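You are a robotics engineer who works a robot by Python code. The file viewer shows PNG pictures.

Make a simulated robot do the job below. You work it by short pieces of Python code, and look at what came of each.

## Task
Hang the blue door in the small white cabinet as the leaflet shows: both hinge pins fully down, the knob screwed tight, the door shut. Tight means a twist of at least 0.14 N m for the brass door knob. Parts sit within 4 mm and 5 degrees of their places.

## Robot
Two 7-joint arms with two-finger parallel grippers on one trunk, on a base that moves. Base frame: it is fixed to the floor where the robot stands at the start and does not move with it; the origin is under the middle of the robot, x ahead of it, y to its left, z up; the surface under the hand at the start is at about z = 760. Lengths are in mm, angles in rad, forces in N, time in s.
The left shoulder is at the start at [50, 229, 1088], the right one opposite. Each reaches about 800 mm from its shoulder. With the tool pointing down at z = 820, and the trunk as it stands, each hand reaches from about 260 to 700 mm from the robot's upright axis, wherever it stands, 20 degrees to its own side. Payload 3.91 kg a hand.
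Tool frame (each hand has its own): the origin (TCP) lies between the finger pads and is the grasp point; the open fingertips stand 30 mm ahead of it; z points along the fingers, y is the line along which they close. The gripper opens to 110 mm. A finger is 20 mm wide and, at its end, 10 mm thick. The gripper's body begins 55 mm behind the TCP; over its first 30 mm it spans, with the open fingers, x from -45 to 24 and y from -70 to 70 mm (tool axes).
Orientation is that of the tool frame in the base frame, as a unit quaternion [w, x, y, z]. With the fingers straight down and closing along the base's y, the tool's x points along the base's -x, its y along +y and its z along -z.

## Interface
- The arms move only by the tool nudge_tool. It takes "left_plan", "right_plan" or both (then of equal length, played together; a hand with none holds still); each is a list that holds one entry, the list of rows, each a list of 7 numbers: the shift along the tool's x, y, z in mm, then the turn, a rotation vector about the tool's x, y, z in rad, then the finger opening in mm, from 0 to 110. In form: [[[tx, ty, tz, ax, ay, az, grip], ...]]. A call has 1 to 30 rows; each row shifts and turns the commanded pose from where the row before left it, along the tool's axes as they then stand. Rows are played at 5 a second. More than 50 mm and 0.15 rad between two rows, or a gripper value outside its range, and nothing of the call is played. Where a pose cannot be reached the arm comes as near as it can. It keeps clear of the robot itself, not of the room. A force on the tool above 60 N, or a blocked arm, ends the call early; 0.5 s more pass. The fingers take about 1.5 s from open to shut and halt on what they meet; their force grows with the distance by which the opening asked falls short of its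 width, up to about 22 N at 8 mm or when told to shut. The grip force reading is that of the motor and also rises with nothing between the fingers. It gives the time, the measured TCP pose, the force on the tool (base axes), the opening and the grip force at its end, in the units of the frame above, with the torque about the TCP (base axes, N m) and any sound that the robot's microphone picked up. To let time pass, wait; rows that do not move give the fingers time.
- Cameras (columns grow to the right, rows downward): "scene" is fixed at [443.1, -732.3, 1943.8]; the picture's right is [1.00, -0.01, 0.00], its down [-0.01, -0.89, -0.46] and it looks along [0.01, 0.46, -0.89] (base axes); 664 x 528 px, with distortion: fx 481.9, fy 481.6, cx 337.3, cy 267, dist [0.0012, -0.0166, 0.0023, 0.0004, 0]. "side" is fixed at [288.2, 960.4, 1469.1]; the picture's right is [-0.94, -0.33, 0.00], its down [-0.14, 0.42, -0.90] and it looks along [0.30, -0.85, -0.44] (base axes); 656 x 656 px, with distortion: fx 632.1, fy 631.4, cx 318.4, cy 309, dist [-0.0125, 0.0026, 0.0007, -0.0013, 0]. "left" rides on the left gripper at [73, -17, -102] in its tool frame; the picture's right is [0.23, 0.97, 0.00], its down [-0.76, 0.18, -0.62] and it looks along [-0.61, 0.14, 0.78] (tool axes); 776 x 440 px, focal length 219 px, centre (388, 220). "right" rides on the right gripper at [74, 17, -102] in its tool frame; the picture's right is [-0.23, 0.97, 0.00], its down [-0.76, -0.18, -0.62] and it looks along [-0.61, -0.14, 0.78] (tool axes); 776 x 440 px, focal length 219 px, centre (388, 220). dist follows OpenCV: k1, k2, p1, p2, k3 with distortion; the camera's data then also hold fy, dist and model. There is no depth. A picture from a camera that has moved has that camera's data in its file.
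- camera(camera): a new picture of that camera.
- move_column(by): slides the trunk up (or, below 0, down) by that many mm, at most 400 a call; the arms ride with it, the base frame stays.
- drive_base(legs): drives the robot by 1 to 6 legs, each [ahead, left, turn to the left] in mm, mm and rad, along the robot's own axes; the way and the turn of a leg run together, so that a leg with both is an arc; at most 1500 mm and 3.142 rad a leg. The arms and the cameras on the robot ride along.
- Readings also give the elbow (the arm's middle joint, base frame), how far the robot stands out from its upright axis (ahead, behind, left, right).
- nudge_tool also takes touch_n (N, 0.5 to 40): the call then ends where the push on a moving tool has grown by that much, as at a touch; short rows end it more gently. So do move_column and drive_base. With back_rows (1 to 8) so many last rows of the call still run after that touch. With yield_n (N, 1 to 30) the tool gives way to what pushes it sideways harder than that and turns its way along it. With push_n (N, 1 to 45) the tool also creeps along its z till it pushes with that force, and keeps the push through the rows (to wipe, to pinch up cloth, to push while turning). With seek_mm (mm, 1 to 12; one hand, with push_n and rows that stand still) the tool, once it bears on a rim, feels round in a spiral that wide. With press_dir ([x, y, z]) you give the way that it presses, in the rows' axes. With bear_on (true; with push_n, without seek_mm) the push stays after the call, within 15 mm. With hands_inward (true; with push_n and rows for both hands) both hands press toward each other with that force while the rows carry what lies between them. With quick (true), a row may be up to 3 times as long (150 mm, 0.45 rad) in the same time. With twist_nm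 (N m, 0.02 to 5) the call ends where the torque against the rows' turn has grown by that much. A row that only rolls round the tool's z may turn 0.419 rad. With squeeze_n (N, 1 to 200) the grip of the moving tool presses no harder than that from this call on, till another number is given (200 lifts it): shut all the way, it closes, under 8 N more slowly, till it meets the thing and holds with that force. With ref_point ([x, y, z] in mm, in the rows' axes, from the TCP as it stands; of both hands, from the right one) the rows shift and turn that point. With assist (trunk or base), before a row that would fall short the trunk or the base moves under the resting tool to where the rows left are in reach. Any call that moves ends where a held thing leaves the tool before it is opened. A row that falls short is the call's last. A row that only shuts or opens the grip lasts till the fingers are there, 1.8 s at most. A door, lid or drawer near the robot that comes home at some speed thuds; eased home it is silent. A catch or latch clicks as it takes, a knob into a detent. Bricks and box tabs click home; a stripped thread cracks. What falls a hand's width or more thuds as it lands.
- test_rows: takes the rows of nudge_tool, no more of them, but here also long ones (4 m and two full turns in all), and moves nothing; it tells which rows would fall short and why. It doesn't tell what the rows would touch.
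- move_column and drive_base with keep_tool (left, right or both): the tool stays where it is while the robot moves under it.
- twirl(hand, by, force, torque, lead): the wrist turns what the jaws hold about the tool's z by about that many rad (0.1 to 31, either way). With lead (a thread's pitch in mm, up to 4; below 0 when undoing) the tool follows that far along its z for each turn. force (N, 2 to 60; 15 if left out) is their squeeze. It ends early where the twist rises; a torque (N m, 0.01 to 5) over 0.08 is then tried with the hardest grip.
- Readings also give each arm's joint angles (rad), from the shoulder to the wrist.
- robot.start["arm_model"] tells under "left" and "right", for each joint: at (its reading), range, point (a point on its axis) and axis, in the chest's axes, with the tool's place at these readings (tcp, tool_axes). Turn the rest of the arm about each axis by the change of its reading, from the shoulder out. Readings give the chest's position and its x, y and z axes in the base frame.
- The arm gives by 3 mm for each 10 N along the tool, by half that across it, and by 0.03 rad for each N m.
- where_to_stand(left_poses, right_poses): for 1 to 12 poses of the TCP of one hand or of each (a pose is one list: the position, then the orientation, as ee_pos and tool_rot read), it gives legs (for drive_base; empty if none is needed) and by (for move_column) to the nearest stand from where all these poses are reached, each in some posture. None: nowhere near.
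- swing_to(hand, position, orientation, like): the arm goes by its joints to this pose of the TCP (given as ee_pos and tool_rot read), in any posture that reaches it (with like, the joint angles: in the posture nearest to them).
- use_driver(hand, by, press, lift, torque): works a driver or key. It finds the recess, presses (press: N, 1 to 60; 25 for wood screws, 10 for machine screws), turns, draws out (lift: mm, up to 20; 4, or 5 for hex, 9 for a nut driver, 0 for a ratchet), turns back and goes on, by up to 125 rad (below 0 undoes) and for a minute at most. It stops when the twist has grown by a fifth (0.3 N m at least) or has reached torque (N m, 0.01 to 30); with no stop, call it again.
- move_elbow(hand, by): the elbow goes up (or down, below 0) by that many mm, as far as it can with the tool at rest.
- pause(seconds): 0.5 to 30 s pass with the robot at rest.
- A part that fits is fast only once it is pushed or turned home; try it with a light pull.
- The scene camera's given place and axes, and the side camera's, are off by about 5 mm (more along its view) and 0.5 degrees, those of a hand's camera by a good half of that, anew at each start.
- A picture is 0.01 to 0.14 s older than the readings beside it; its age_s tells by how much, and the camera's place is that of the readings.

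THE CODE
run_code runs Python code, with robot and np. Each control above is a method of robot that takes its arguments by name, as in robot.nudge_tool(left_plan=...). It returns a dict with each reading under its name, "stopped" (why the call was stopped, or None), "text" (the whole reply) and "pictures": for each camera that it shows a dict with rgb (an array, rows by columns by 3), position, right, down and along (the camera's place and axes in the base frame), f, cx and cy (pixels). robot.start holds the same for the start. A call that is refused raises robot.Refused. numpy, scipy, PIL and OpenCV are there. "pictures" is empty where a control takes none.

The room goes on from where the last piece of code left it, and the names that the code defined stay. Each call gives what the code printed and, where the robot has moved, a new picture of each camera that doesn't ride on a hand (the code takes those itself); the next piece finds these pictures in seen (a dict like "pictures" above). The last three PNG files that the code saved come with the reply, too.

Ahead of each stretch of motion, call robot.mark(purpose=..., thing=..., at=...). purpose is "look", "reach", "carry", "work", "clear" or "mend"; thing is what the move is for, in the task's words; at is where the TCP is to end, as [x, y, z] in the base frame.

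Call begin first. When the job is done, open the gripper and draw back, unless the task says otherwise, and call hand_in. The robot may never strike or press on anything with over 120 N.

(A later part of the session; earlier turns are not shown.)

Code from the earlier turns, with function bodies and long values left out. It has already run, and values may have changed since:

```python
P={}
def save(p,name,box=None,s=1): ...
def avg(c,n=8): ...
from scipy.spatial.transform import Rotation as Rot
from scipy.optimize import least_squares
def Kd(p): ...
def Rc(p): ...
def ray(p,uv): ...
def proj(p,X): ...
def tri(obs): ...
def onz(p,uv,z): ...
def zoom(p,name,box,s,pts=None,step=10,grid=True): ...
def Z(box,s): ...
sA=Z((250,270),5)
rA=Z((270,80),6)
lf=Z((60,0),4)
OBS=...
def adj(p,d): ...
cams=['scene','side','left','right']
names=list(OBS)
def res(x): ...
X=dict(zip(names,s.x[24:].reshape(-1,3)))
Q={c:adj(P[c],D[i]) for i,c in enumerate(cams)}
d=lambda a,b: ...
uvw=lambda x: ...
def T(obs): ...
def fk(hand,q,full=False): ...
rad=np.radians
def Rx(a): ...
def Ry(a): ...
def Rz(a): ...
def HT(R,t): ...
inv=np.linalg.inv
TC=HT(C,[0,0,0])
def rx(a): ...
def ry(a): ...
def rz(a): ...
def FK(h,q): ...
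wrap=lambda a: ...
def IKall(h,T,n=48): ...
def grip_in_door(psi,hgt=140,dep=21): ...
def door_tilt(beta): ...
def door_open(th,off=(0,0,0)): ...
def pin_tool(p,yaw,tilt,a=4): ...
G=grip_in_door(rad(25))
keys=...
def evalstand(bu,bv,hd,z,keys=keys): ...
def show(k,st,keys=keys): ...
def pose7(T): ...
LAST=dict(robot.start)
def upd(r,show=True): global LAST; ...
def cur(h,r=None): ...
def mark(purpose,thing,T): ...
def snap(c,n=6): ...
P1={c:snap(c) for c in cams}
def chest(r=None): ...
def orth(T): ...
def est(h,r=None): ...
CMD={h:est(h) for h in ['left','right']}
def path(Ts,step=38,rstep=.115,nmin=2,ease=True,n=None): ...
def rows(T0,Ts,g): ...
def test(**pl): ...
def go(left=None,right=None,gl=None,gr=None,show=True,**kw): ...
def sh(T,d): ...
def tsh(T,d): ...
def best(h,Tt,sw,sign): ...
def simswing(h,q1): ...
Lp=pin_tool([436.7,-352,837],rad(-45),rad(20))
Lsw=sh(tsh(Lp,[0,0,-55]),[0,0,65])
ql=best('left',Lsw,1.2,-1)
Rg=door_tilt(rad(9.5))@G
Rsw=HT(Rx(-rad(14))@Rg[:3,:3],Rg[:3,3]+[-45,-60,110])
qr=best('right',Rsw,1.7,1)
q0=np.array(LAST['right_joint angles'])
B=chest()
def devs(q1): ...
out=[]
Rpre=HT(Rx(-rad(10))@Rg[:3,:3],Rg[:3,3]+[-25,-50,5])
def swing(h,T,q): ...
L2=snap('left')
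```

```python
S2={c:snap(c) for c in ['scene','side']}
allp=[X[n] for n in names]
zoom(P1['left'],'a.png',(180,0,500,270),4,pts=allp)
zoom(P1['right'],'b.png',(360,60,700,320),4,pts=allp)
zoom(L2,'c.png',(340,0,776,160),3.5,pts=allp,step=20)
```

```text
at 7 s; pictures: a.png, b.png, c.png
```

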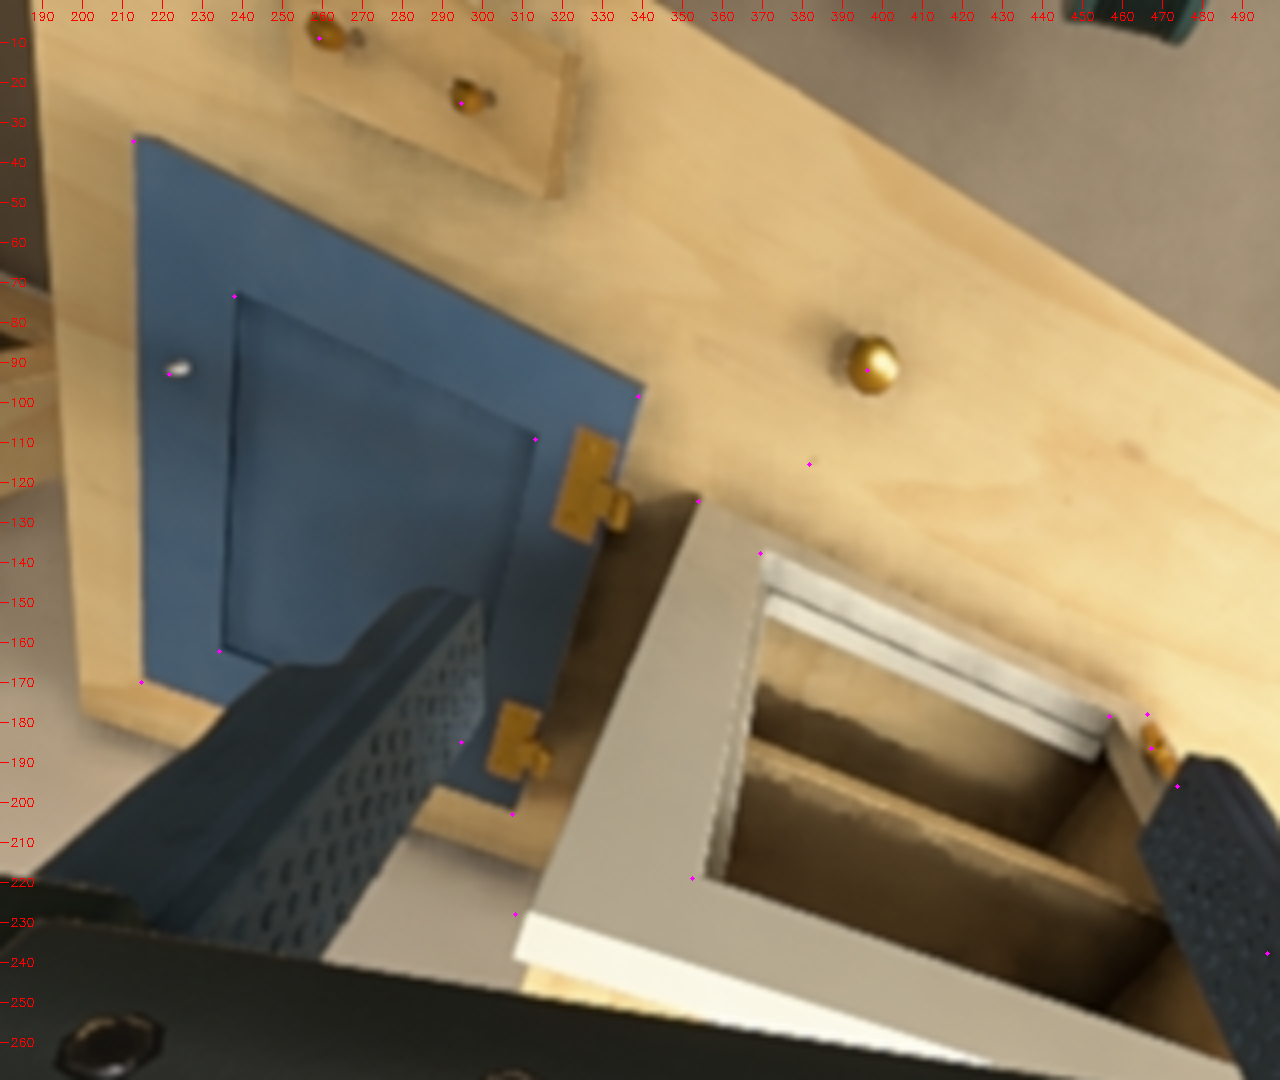

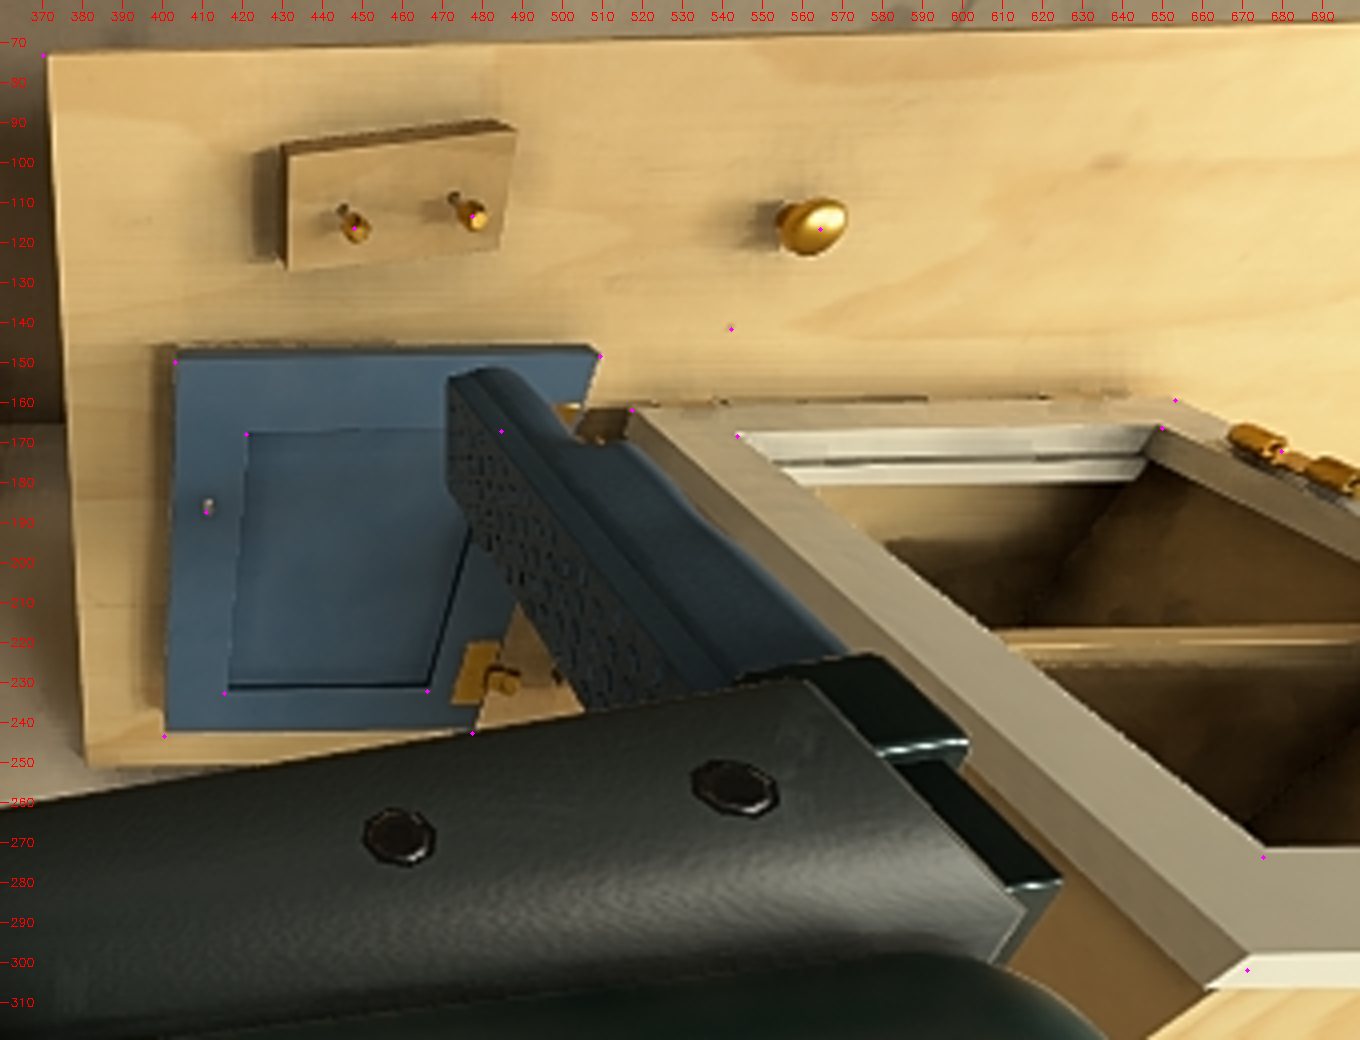

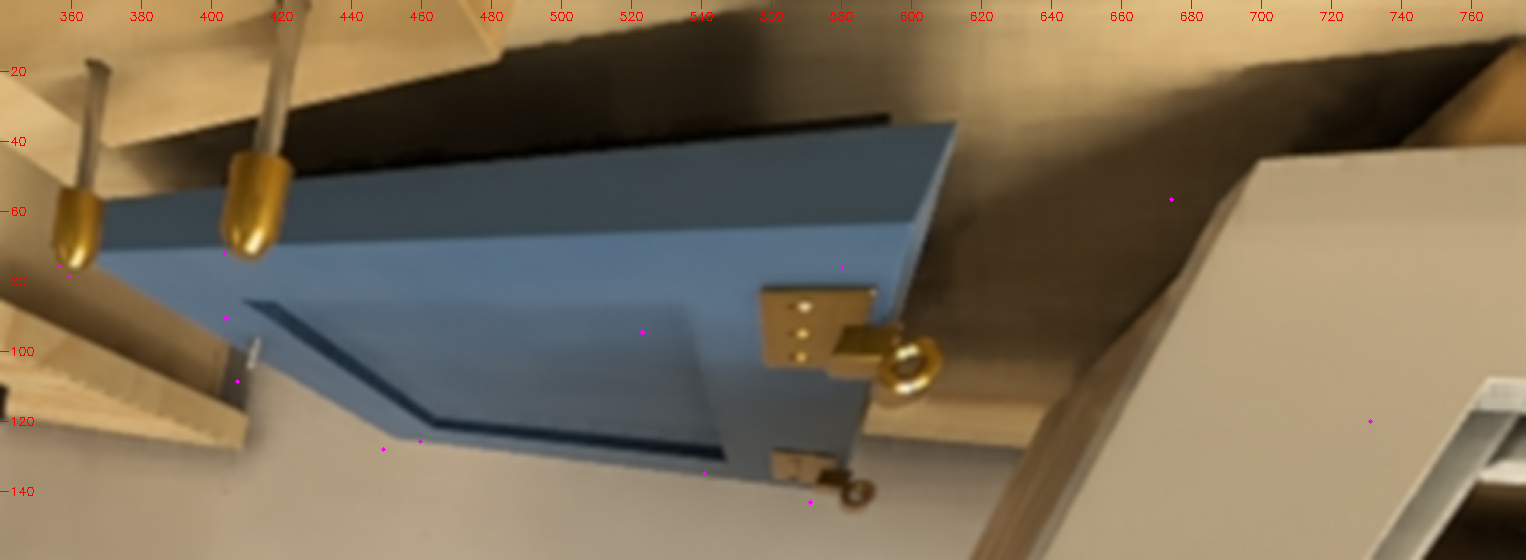

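```python
print({k:v for k,v in L2.items() if k!='rgb'})
Tl=TC@cur('left');print(inv(Tl)@np.r_[L2['position'],1],Tl[:3,:3].T@L2['along'],Tl[:3,:3].T@L2['right'])
def tips(T,w): return [(TC@T@np.array([x,y*w/2,z,1]))[:3] for x in (-10,10) for y in (-1,1) for z in (30,)]
zoom(L2,'a.png',(230,130,540,290),5,pts=tips(cur('left'),110))
q=dict(Q['scene']);q['rgb']=S2['scene']['rgb'];zoom(q,'b.png',(180,260,340,490),6,pts=tips(cur('left'),110)+tips(cur('right'),110))
q=dict(Q['side']);q['rgb']=S2['side']['rgb'];zoom(q,'c.png',(440,90,600,320),6,pts=tips(cur('left'),110)+tips(cur('right'),110))
```

```text
{'position': array([ 232.9, -277.5,  896.1]), 'right': array([ 0.77,  0.6 , -0.22]), 'down': array([-0.03,  0.37,  0.93]), 'along': array([ 0.64, -0.71,  0.3 ]), 'f': 219.2, 'cx': 388.0, 'cy': 220.0, 'age_s': 0.055, 'cam': 'left'}
[  73.2   -15.13 -102.92    1.  ] [-0.61  0.14  0.78] [ 0.23  0.97 -0.  ]
at 7 s; pictures: a.png, b.png, c.png
```

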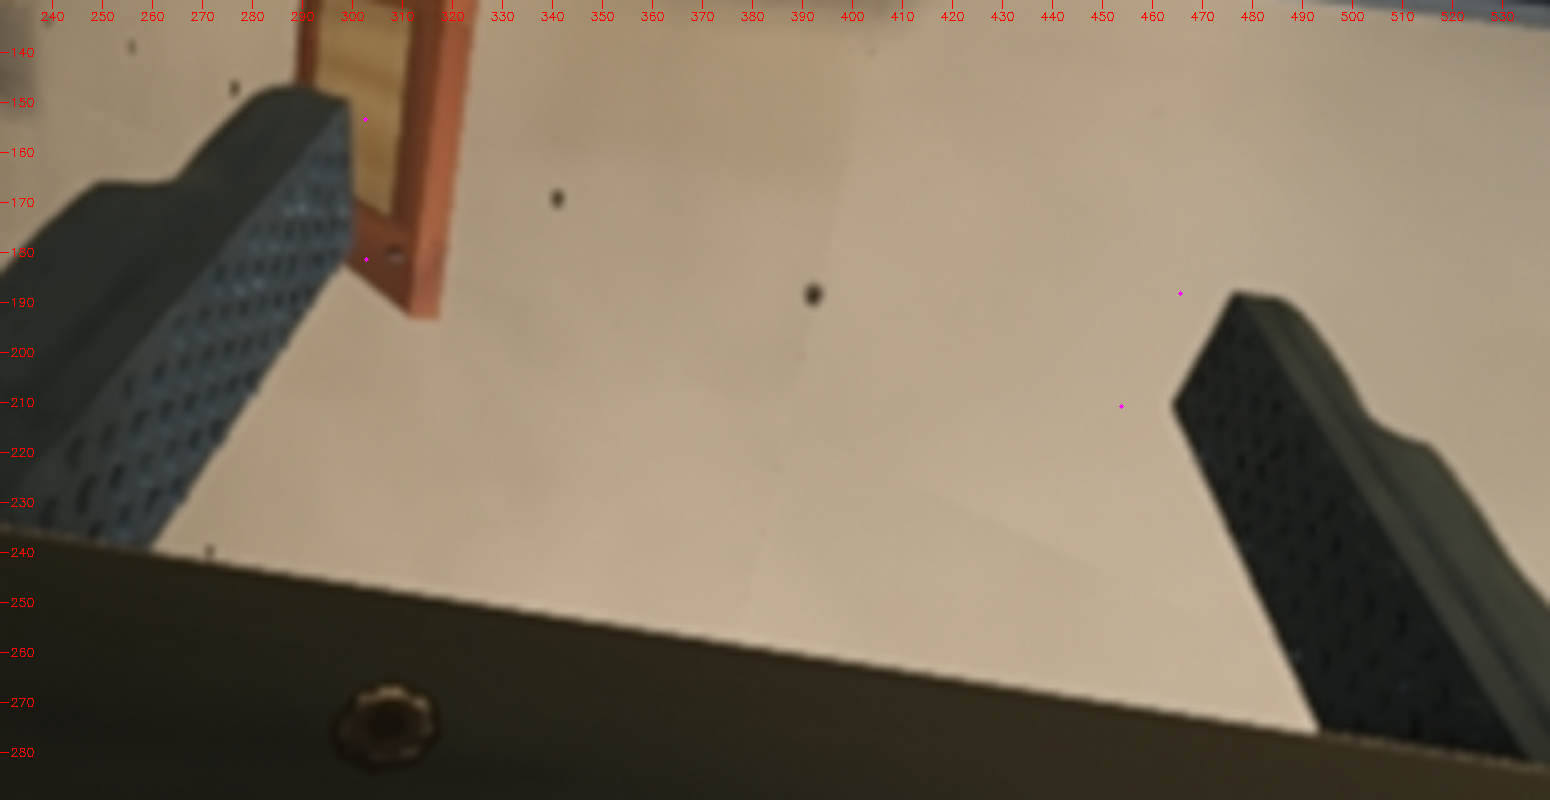

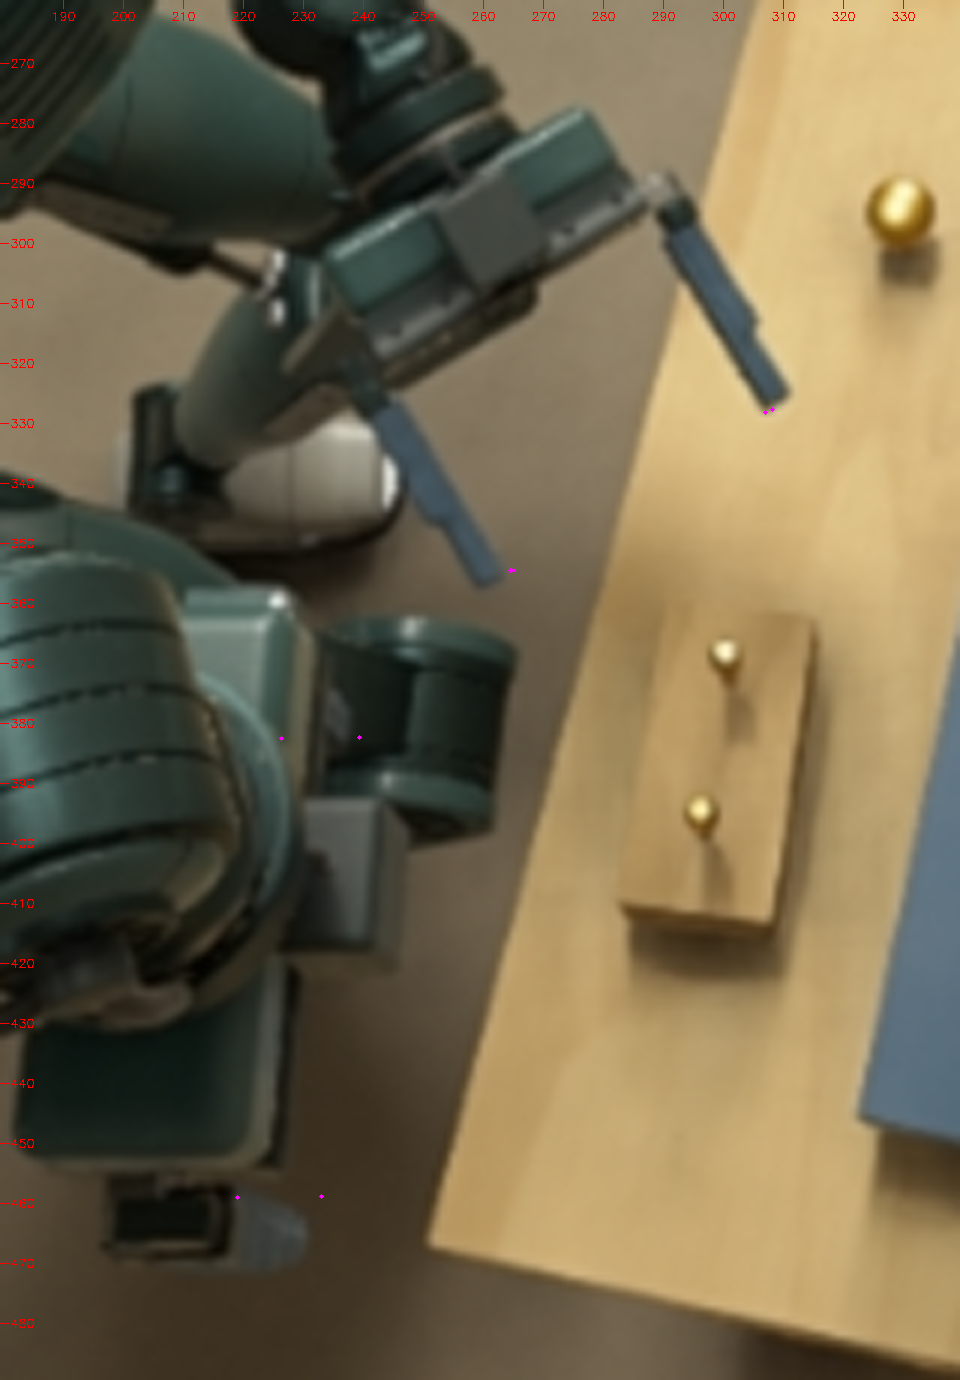

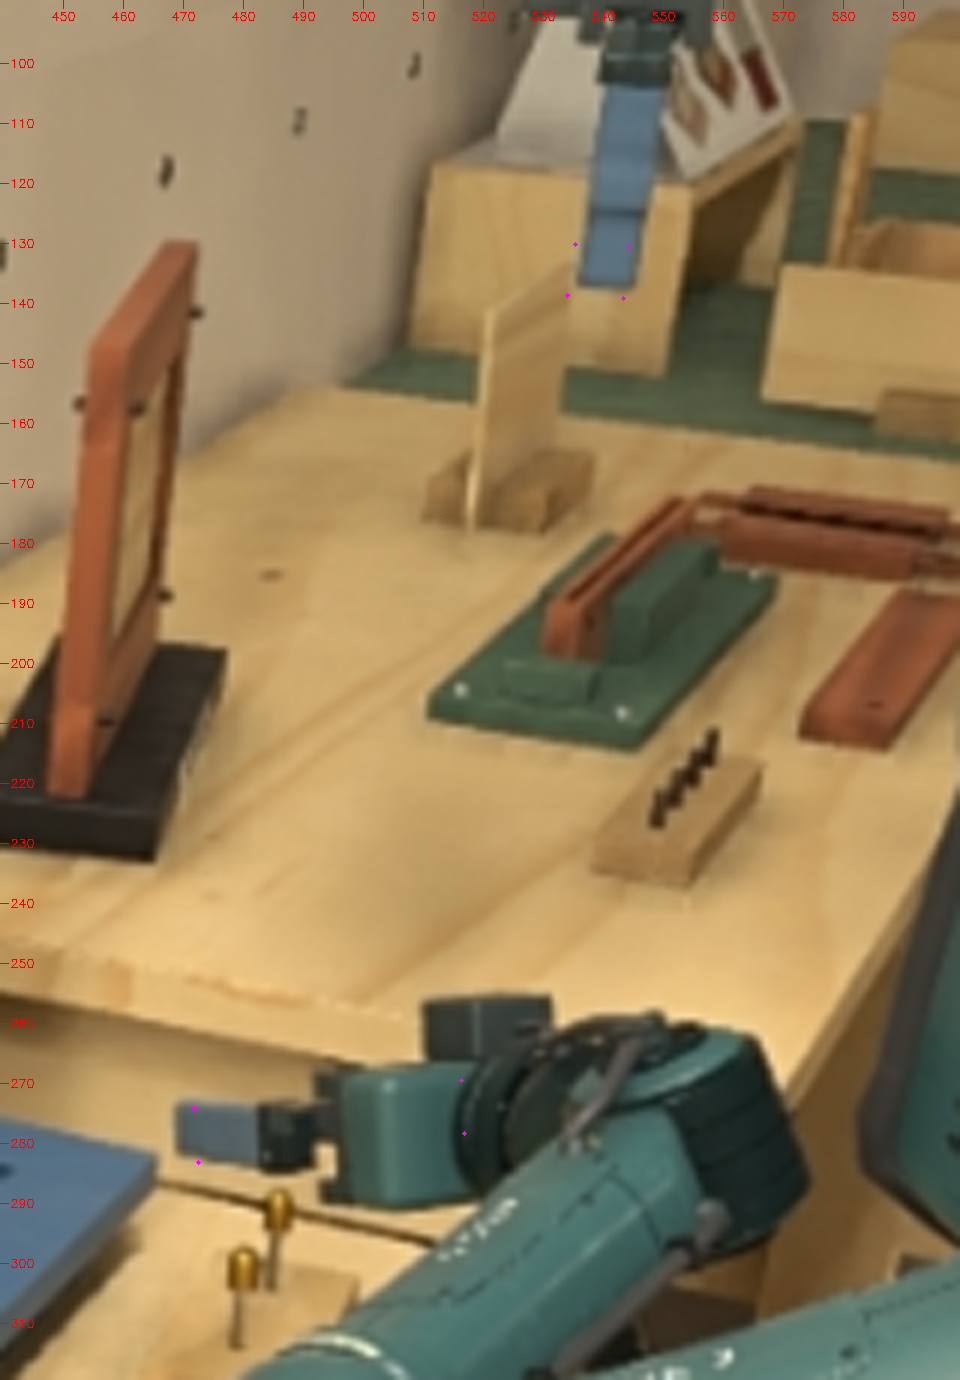

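```python
def camT(p): return orth(inv(TC)@HT(Rc(p).T,p['position']))
def nomcam(h):
    Ms=[inv(cur(h,robot.start))@camT(P[h])]
    M=orth(np.mean(Ms,0));M[:3,3]={'left':[73.2,-16.8,-102.2],'right':[74.2,17,-102]}[h];return M
NOM={h:nomcam(h) for h in ['left','right']}
VIEW={'scene':P['scene'],'side':P['side'],'left':P['left'],'right':P['right'],'L1':P1['left'],'R1':P1['right'],'L2':L2}
for c in cams: P[c]['cam']=c
# tool poses per hand view
TOOL={'left':est('left',robot.start),'right':est('right',robot.start),'L1':camT(P1['left'])@inv(NOM['left']),'R1':est('right'),'L2':Lsw.copy()}
OB=[(c,n,uv,.5) for n in OBS for c,uv in OBS[n]]
def add(v,z,d,sg=.5):
    for n,xy in (d.items() if isinstance(d,dict) else d): OB.append((v,n,z(*xy),sg))
add('L1',Z((180,0),4),dict(DBR=(134,136),DBL=(641,392),DTR=(143,679),DTL=(516,812),pBR=(236,290),pBL=(540,434),pTR=(221,648),FBR=(702,496),OBR=(763,548),OBL=(1113,711),OTR=(704,877),FTR=(527,912),speck=(814,460),knob=(873,365),pin1=(466,97),pin2=(325,31),stud=(168,370)))
add('R1',Z((360,60),4),dict(tc=(47,56),DBR=(177,360),DBL=(600,356),DTR=(166,731),pBR=(248,433),pTR=(228,689),pTL=(430,686),FBR=(631,408),OBR=(735,433),OBL=(1157,425),OTR=(1266,848),FTR=(1248,953),speck=(731,327),knob=(817,226),pin1=(474,215),pin2=(356,227),stud=(207,510)))
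add('L2',Z((340,0),3.5),dict(DBL=(913,221),DTR=(398,438),pBR=(240,299),pTR=(432,428),pTL=(727,461),pBL=(683,304),FBR=(1259,159),OBR=(1487,378),stud=(252,367),pin1=(256,203),pin2=(77,227),DBLb=(957,121)))
add('right',rA,dict(DBLb=(900,511)));add('left',lf,dict(DBLb=(725,284)));add('side',Z((390,120),6),dict(DBLb=(236,1241)))
add('L2',Z((230,130),5),[(('L2',10,-55,30),(349,100)),(('L2',-10,-55,30),(353,250)),(('L2',10,55,30),(1234,291)),(('L2',-10,55,30),(1171,404))],.4)
add('R1',Z((360,60),4),[(('R1',10,55.2,30),(447,378)),(('R1',-10,55.2,30),(447,492))],.4)
add('R1',rA,[(('R1',10,-55.2,30),(218,668)),(('R1',-10,-55.2,30),(285,795))],.4)
add('scene',Z((180,260),6),[(('L2',0,55,30),(768,407)),(('L2',0,-55,30),(504,575))])
add('side',Z((440,90),6),[(('R1',-10,64,30),(578,287)),(('R1',10,64,30),(635,290)),(('L2',-10,64,30),(175,1102)),(('L2',10,64,30),(178,1156))])
add('side',Z((390,0),5),[(('left',-10,64,30),(204,884)),(('left',10,64,30),(273,888))])
add('scene',Z((170,0),3.5),[(('left',10,-64,30),(514,480)),(('left',-10,-64,30),(551,480))])
def dT(d): return HT(Rot.from_rotvec(d[3:]).as_matrix(),d[:3])
def pj(p,Tc,Xs):
    c=(np.atleast_2d(Xs)-Tc[:3,3])@Tc[:3,:3];x=c[:,0]/c[:,2];y=c[:,1]/c[:,2]
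    if 'dist' in p:
        k1,k2,p1,p2,k3=p['dist'];r2=x*x+y*y;f=1+k1*r2+k2*r2*r2
        x,y=x*f+2*p1*x*y+p2*(r2+2*x*x),y*f+p1*(r2+2*y*y)+2*p2*x*y
    return np.c_[x*p['f']+p['cx'],y*p.get('fy',p['f'])+p['cy']]
def bundle(verbose=True):
    global CAL,XW,TOOLF
    pn=sorted({o[1] for o in OB if isinstance(o[1],str)});tv=list(TOOL)
    FIX={c:camT(P[c]) for c in ['scene','side']}
    x0=[]
    for n in pn: x0.append(uvw(tri([(VIEW[o[0]],o[2]) for o in OB if o[1]==n])[0]))
    def unpack(x):
        cal={c:(FIX[c] if i<2 else NOM[c])@dT(x[6*i:6*i+6]) for i,c in enumerate(cams)}
        tl={v:TOOL[v]@dT(x[24+6*i:30+6*i]) for i,v in enumerate(tv)}
        return cal,tl,dict(zip(pn,x[24+6*len(tv):].reshape(-1,3)))
    def f(x,raw=False):
        cal,tl,xw=unpack(x);r=[]
        CT={v:(cal[v] if v in FIX else tl[v]@cal[VIEW[v]['cam']]) for v in VIEW}
        for v,n,uv,sg in OB:
            Xp=xw[n] if isinstance(n,str) else (tl[n[0]]@np.r_[n[1:],1])[:3]
            r.append((pj(VIEW[v],CT[v],Xp)[0]-uv)/(1 if raw else sg))
        if raw: return np.array(r)
        pr=[x[6*i:6*i+6]/(np.array([4,4,12,.007,.007,.007])*(1 if i<2 else .65)) for i in range(4)]
        pr+=[x[24+6*i:30+6*i]/np.array([.5,.5,.5,.0012,.0012,.0012]) for i in range(len(tv))]
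        return np.r_[np.ravel(r),np.ravel(pr)]
    s=least_squares(f,np.r_[np.zeros(24+6*len(tv)),np.ravel(x0)],loss='soft_l1',f_scale=1.5,x_scale='jac',max_nfev=40)
    CAL,TOOLF,XW=unpack(s.x);e=f(s.x,True)
    if verbose:
        D=s.x[:24].reshape(4,6);print(np.c_[D[:,:3],np.degrees(D[:,3:])]);print('rms',np.sqrt((e**2).mean()))
        for o,ei in zip(OB,e):
            if np.abs(ei).max()>1.1: print('  big',o[0],o[1],ei)
        for n in pn: print(n,XW[n])
bundle()
```

```text
[[-1.89  2.13 10.94 -0.26 -0.19  0.05]
 [ 3.21  0.55  8.46 -0.02  0.47 -0.03]
 [-0.77 -0.02 10.72  0.17 -0.25  0.06]
 [ 0.78 -0.27  2.35 -0.15  0.04  0.23]]
rms 0.3440621589626244
  big left FBR [-1.38  0.01]
  big scene H2 [-0.03 -1.43]
  big L2 ('L2', -10, 55, 30) [-1.06  1.4 ]
DBL [ 523.79 -246.86  807.93]
DBLb [ 523.61 -246.93  790.48]
DBR [ 521.67 -499.72  807.82]
DTL [ 837.44 -249.34  806.3 ]
DTR [ 833.92 -502.6   808.24]
FBL [571.67 150.39 779.94]
FBR [ 571.24 -198.27  780.16]
FTL [ 572.08  151.97 1177.56]
FTR [ 570.95 -196.56 1178.3 ]
H1 [ 560.06  114.58 1105.35]
H1b [ 560.47  113.58 1063.59]
H2 [559.71 115.75 918.39]
H2b [561.01 113.61 873.33]
OBL [571.43 104.42 820.49]
OBR [ 570.98 -154.    819.92]
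OTL [ 571.67  107.33 1138.6 ]
OTR [ 570.89 -151.   1138.66]
knob [ 460.51 -134.34  786.85]
pBL [ 569.57 -293.83  808.58]
pBR [ 568.91 -453.7   807.81]
pTL [ 788.63 -296.92  808.85]
pTR [ 787.45 -455.53  808.2 ]
pin1 [ 438.58 -349.93  833.16]
pin2 [ 442.94 -409.87  833.19]
speck [ 526.13 -142.06  760.13]
stud [ 617.9  -478.18  820.58]
tc [ 370.98 -570.98  757.73]
at 7 s; pictures: none, as the robot has not moved
```

```python
def calp(p,Tt=None):
    c=p['cam'];Tc=CAL[c] if c in ('scene','side') else Tt@CAL[c]
    q=dict(p);q['position']=Tc[:3,3];q['right'],q['down'],q['along']=Tc[:3,0],Tc[:3,1],Tc[:3,2];q['raw']=p;q['T']=Tt;return q
def toolest(h,p=None,wc=.4):
    Ms=[est(h),CMD[h]]+([camT(p)@inv(NOM[h])] if p else []);w=np.array([.4,wc,.2][:len(Ms)]);w/=w.sum()
    return orth(sum(a*b for a,b in zip(w,Ms)))
def view(c,n=6,wc=.4):
    p=snap(c,n);return calp(p,None if c in('scene','side') else toolest(c,p,wc))
def tipsw(T,w): return [(T@np.array([x,y*w/2,30,1]))[:3] for x in (-10,10) for y in (-1,1)]
Lp=pin_tool(XW['pin1'],rad(-45),rad(20))
mark('reach','hinge pin',Lp)
pl=path([CMD['left'],sh(tsh(Lp,[0,0,-30]),[0,0,12]),tsh(Lp,[0,0,-17])],n=7)
go(left=pl,gl=np.linspace(95,30,7))
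L3=view('left')
zoom(L3,'a.png',(280,0,540,260),5,pts=list(XW.values())+tipsw(L3['T'],LAST['left_gripper_width']))
zoom(L3,'b.png',(0,0,776,440),2,pts=list(XW.values()),step=50)
```

```text
stopped: None t 8.8
left uvw [ 409.42 -322.61  849.2 ] z [ 0.66 -0.67 -0.34] F [ 0.1   1.45 -0.1 ] M [-0.02 -0.02 -0.03] w 29.7 0.1 
   q [ 0.98  0.16 -1.71  1.99 -0.15 -0.93  1.24] E [288. 103. 915.]
right uvw [ 397.87 -537.92 1225.7 ] z [ 0.  0. -1.] F [0.6  0.54 0.  ] M [-0.02  0.03 -0.02] w 110.4 0.1 
   q [ 0.23  2.2   0.39  1.71  2.35 -2.01  0.37] E [ 169. -672. 1277.]
left joints allow a turn about the tool's z of: [5.585, -1.92]
left meas-cmd [-0.74 -0.89  1.46] [-0.06 -0.13 -0.14]
at 9 s; pictures: scene, side, a.png, b.png
```

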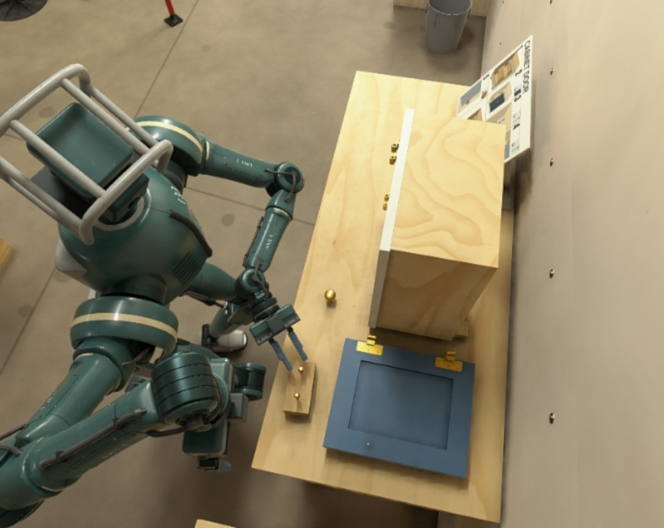

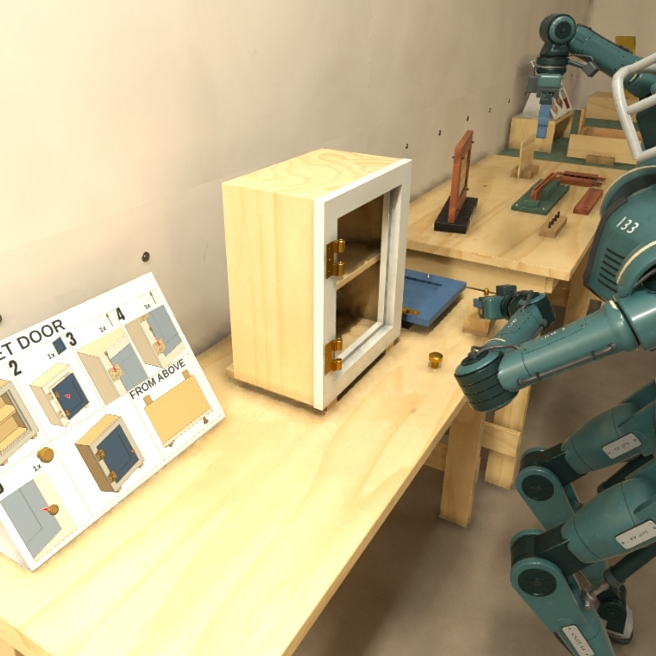

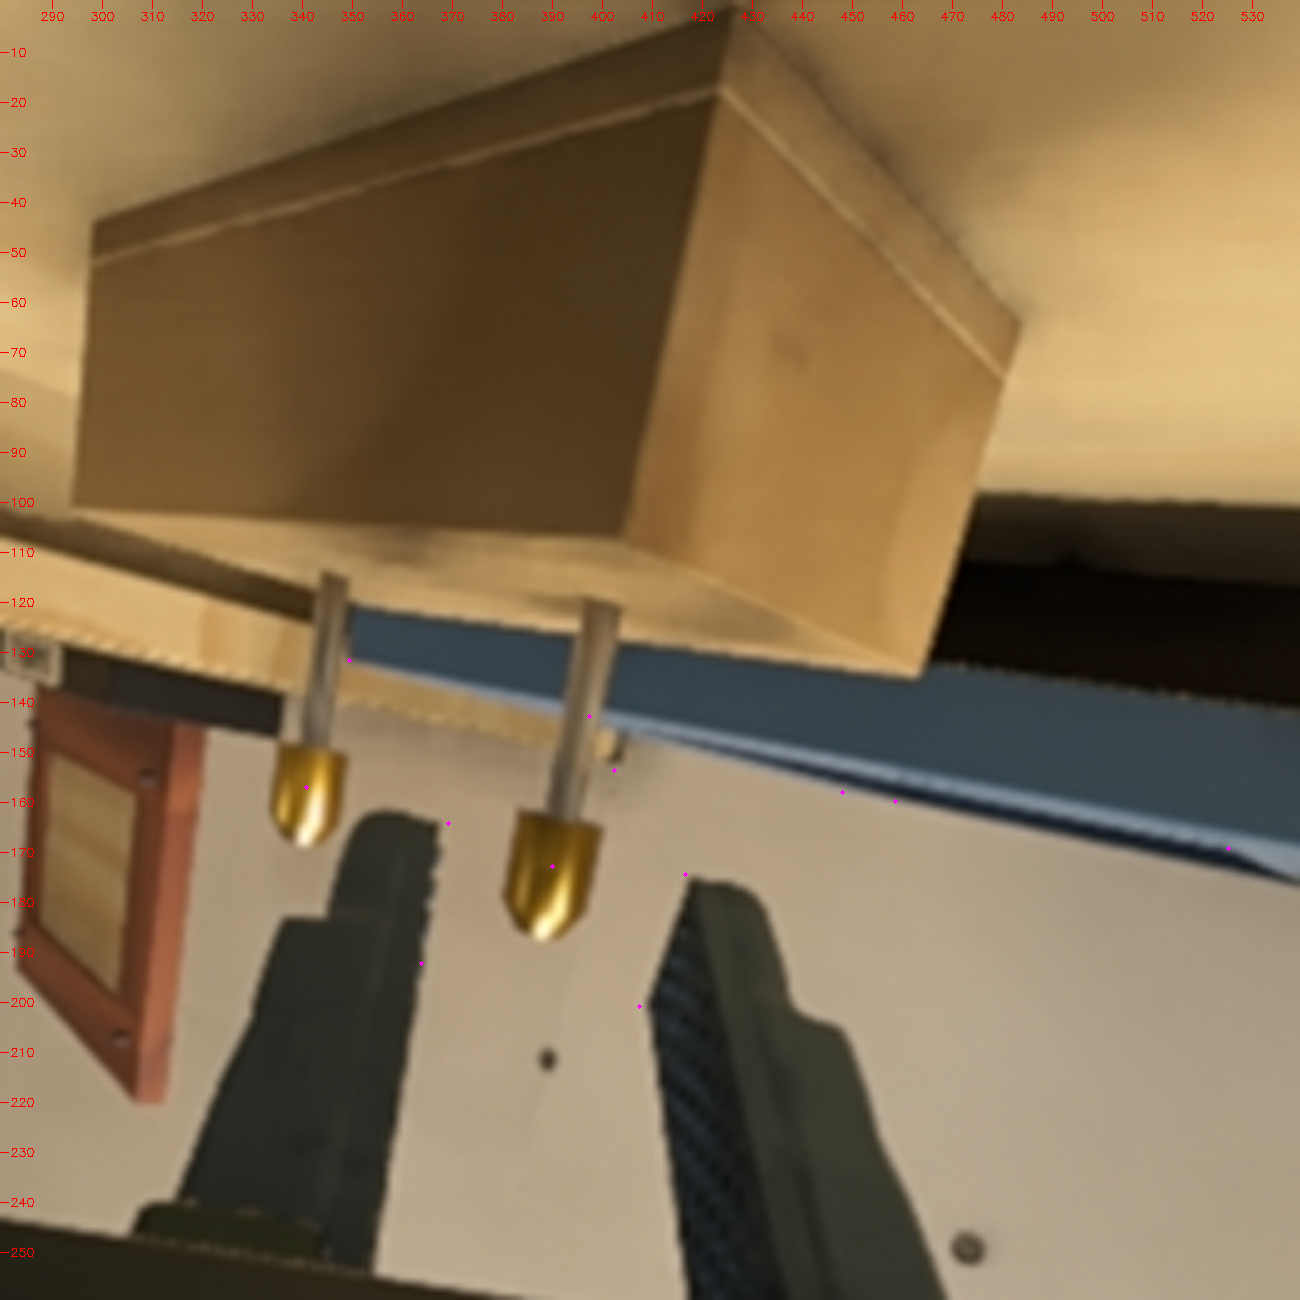

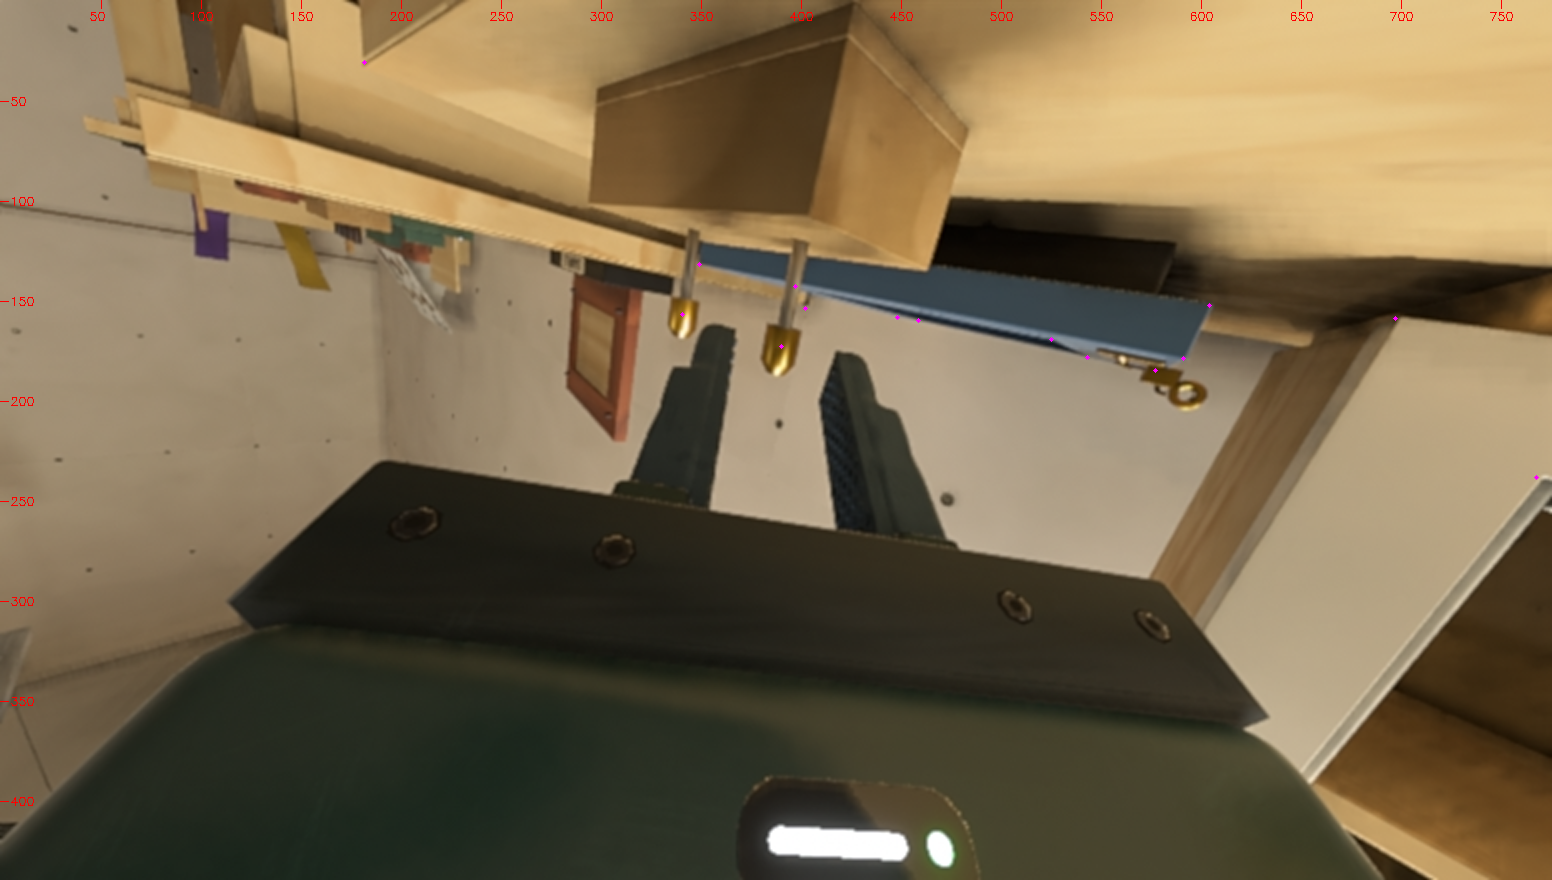

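```python
VIEW['L3']=L3['raw'];TOOL['L3']=L3['T']
z3=Z((280,0),5)
add('L3',z3,dict(pin1=(553,866),pin2=(309,787)))
add('L3',z3,[(('L3',10,-15.5,30),(440,822)),(('L3',10,15.5,30),(691,879)),(('L3',-10,15.5,30),(648,1000))],.5)
add('L3',Z((0,0),2),dict(DBLb=(1210,305),DBL=(1185,359),FBR=(1397,317),tc=(364,62)),.7)
add('L3',Z((0,0),2),dict(DK=(1188,394)));add('L2',Z((340,0),3.5),dict(DK=(910,362)));add('scene',sA,dict(DK=(589,337)),.7);add('L1',Z((180,0),4),dict(DK=(626,494)),.7)
bundle()
zoom(L3,'a.png',(520,110,660,220),10)
```

```text
[[-1.98  2.16 11.02 -0.26 -0.18  0.05]
 [ 3.19  0.45  8.26 -0.02  0.47 -0.02]
 [-0.83 -0.04 10.77  0.16 -0.25  0.07]
 [ 0.77 -0.28  2.38 -0.15  0.05  0.24]]
rms 0.34825555931822744
  big left FBR [-1.37  0.03]
  big scene H2 [-0.03 -1.42]
  big L2 ('L2', -10, 55, 30) [-0.96  1.38]
  big L3 ('L3', -10, 15.5, 30) [-0.71  1.43]
DBL [ 523.71 -246.65  808.02]
DBLb [ 523.6  -246.86  790.46]
DBR [ 521.68 -499.61  807.76]
DK [ 576.29 -238.31  819.32]
DTL [ 837.46 -249.24  806.3 ]
DTR [ 833.93 -502.48  808.2 ]
FBL [571.72 150.51 779.95]
FBR [ 571.37 -198.23  779.96]
FTL [ 572.11  152.01 1177.61]
FTR [ 570.95 -196.52 1178.29]
H1 [ 560.09  114.62 1105.39]
H1b [ 560.5   113.65 1063.62]
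H2 [559.75 115.86 918.41]
H2b [561.05 113.73 873.35]
OBL [571.47 104.53 820.51]
OBR [ 571.01 -153.87  819.85]
OTL [ 571.69  107.36 1138.64]
OTR [ 570.9  -150.96 1138.65]
knob [ 460.54 -134.23  786.84]
pBL [ 569.6  -293.72  808.54]
pBR [ 568.93 -453.57  807.77]
pTL [ 788.68 -296.78  808.79]
pTR [ 787.45 -455.42  808.16]
pin1 [ 438.55 -349.89  833.14]
pin2 [ 443.   -409.7   833.17]
speck [ 526.17 -141.94  760.11]
stud [ 617.91 -478.05  820.54]
tc [ 370.96 -570.86  757.62]
at 9 s; pictures: a.png
```

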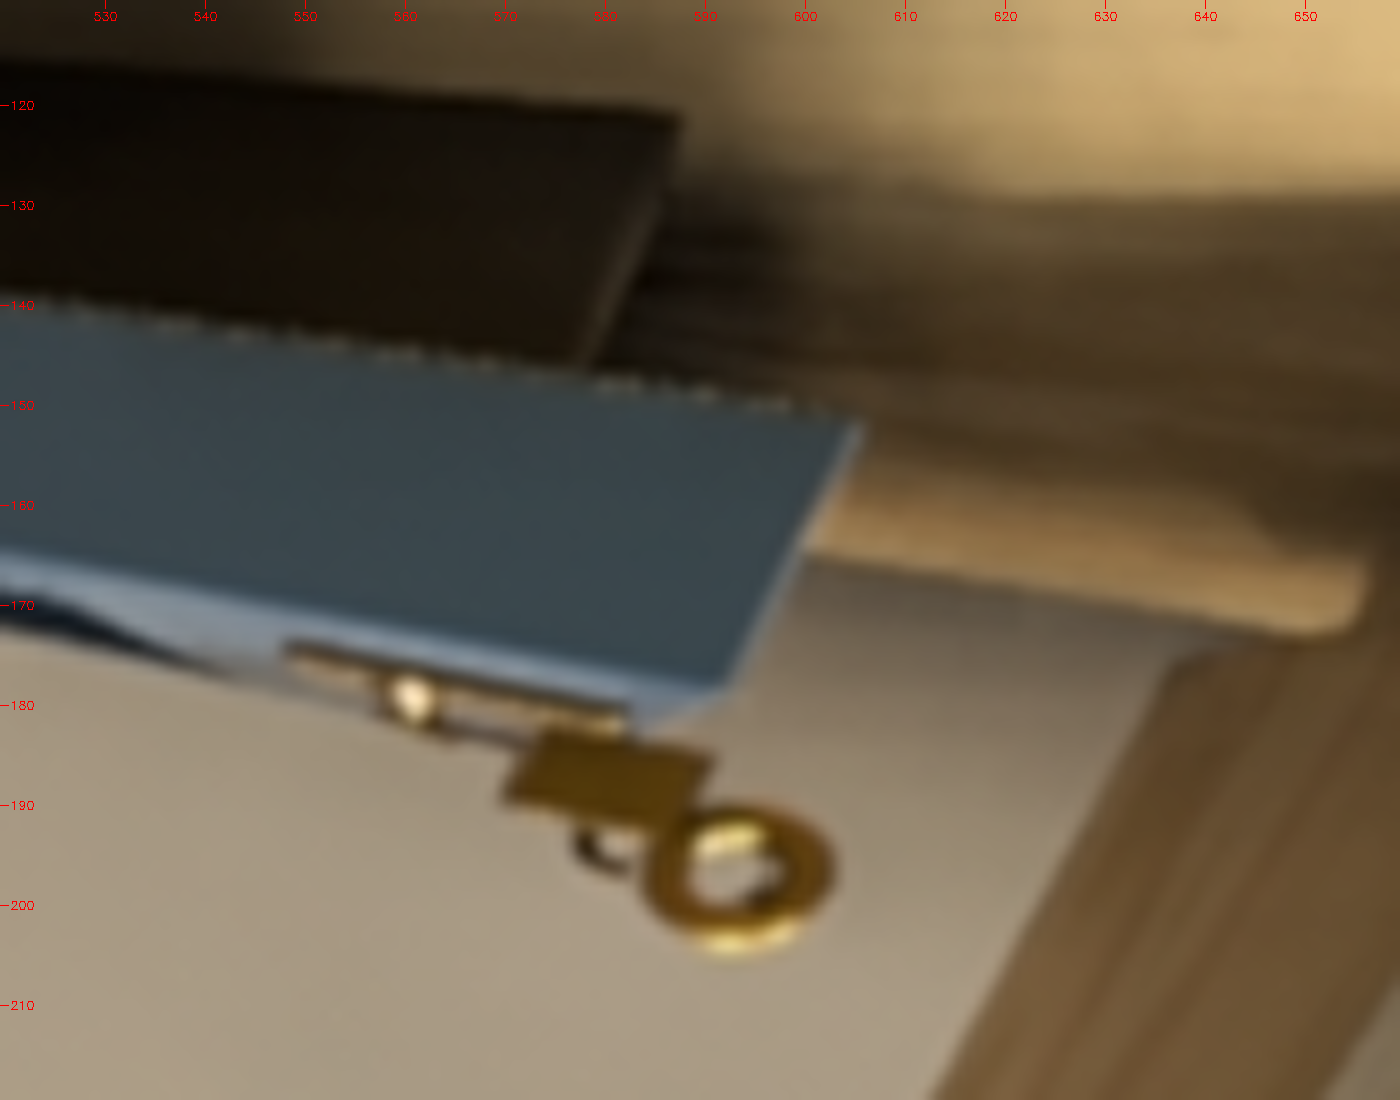

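```python
def onaxis(p,uv,xy):
    o,v=ray(p,uv);t=((np.array(xy[:2])-o[:2])@v[:2])/(v[:2]@v[:2]);return o+t*v
print(onaxis(L3,z3(561,818),XW['pin1']),onaxis(L3,z3(541,941),XW['pin1']),onaxis(L3,z3(603,601),XW['pin1']))
print(onaxis(L3,z3(314,748),XW['pin2']),onaxis(L3,z3(302,847),XW['pin2']),onaxis(L3,z3(335,574),XW['pin2']))
Lp=pin_tool([438.7,-349.7,837.3],rad(-45),rad(20),a=4.7)
mark('reach','hinge pin',Lp)
pl=path([CMD['left'],Lp],n=3)+[Lp,Lp]
go(left=pl,gl=[30,26,22,22,0])
L4=view('left')
zoom(L4,'a.png',(320,100,470,250),8,pts=[XW['pin1']]+tipsw(L4['T'],LAST['left_gripper_width']))
S=view('scene');zoom(S,'b.png',(260,320,340,420),10,pts=[XW['pin1']]+tipsw(L4['T'],LAST['left_gripper_width']))
```

```text
[ 438.41 -350.06  826.67] [ 438.96 -349.37  843.49] [ 438.04 -350.52  799.42]
[ 443.14 -409.59  826.68] [ 443.45 -409.34  843.34] [ 442.62 -409.99  799.49]
stopped: None t 10.4
left uvw [ 421.87 -335.62  846.8 ] z [ 0.66 -0.67 -0.34] F [ 0.24 -0.66  0.3 ] M [-0.01  0.01 -0.02] w 11.1 22.0 
   q [ 1.    0.12 -1.71  1.92 -0.13 -0.9   1.25] E [297.  92. 917.]
right uvw [ 397.87 -537.92 1225.7 ] z [ 0.  0. -1.] F [ 0.44 -0.62 -0.3 ] M [0.02 0.01 0.05] w 110.4 0.0 
   q [ 0.23  2.2   0.39  1.71  2.35 -2.01  0.37] E [ 169. -672. 1277.]
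left joints allow a turn about the tool's z of: [5.585, -1.92]
left meas-cmd [-0.18 -2.38  1.04] [ 0.03 -0.06 -0.25]
at 10 s; pictures: scene, side, a.png, b.png
```

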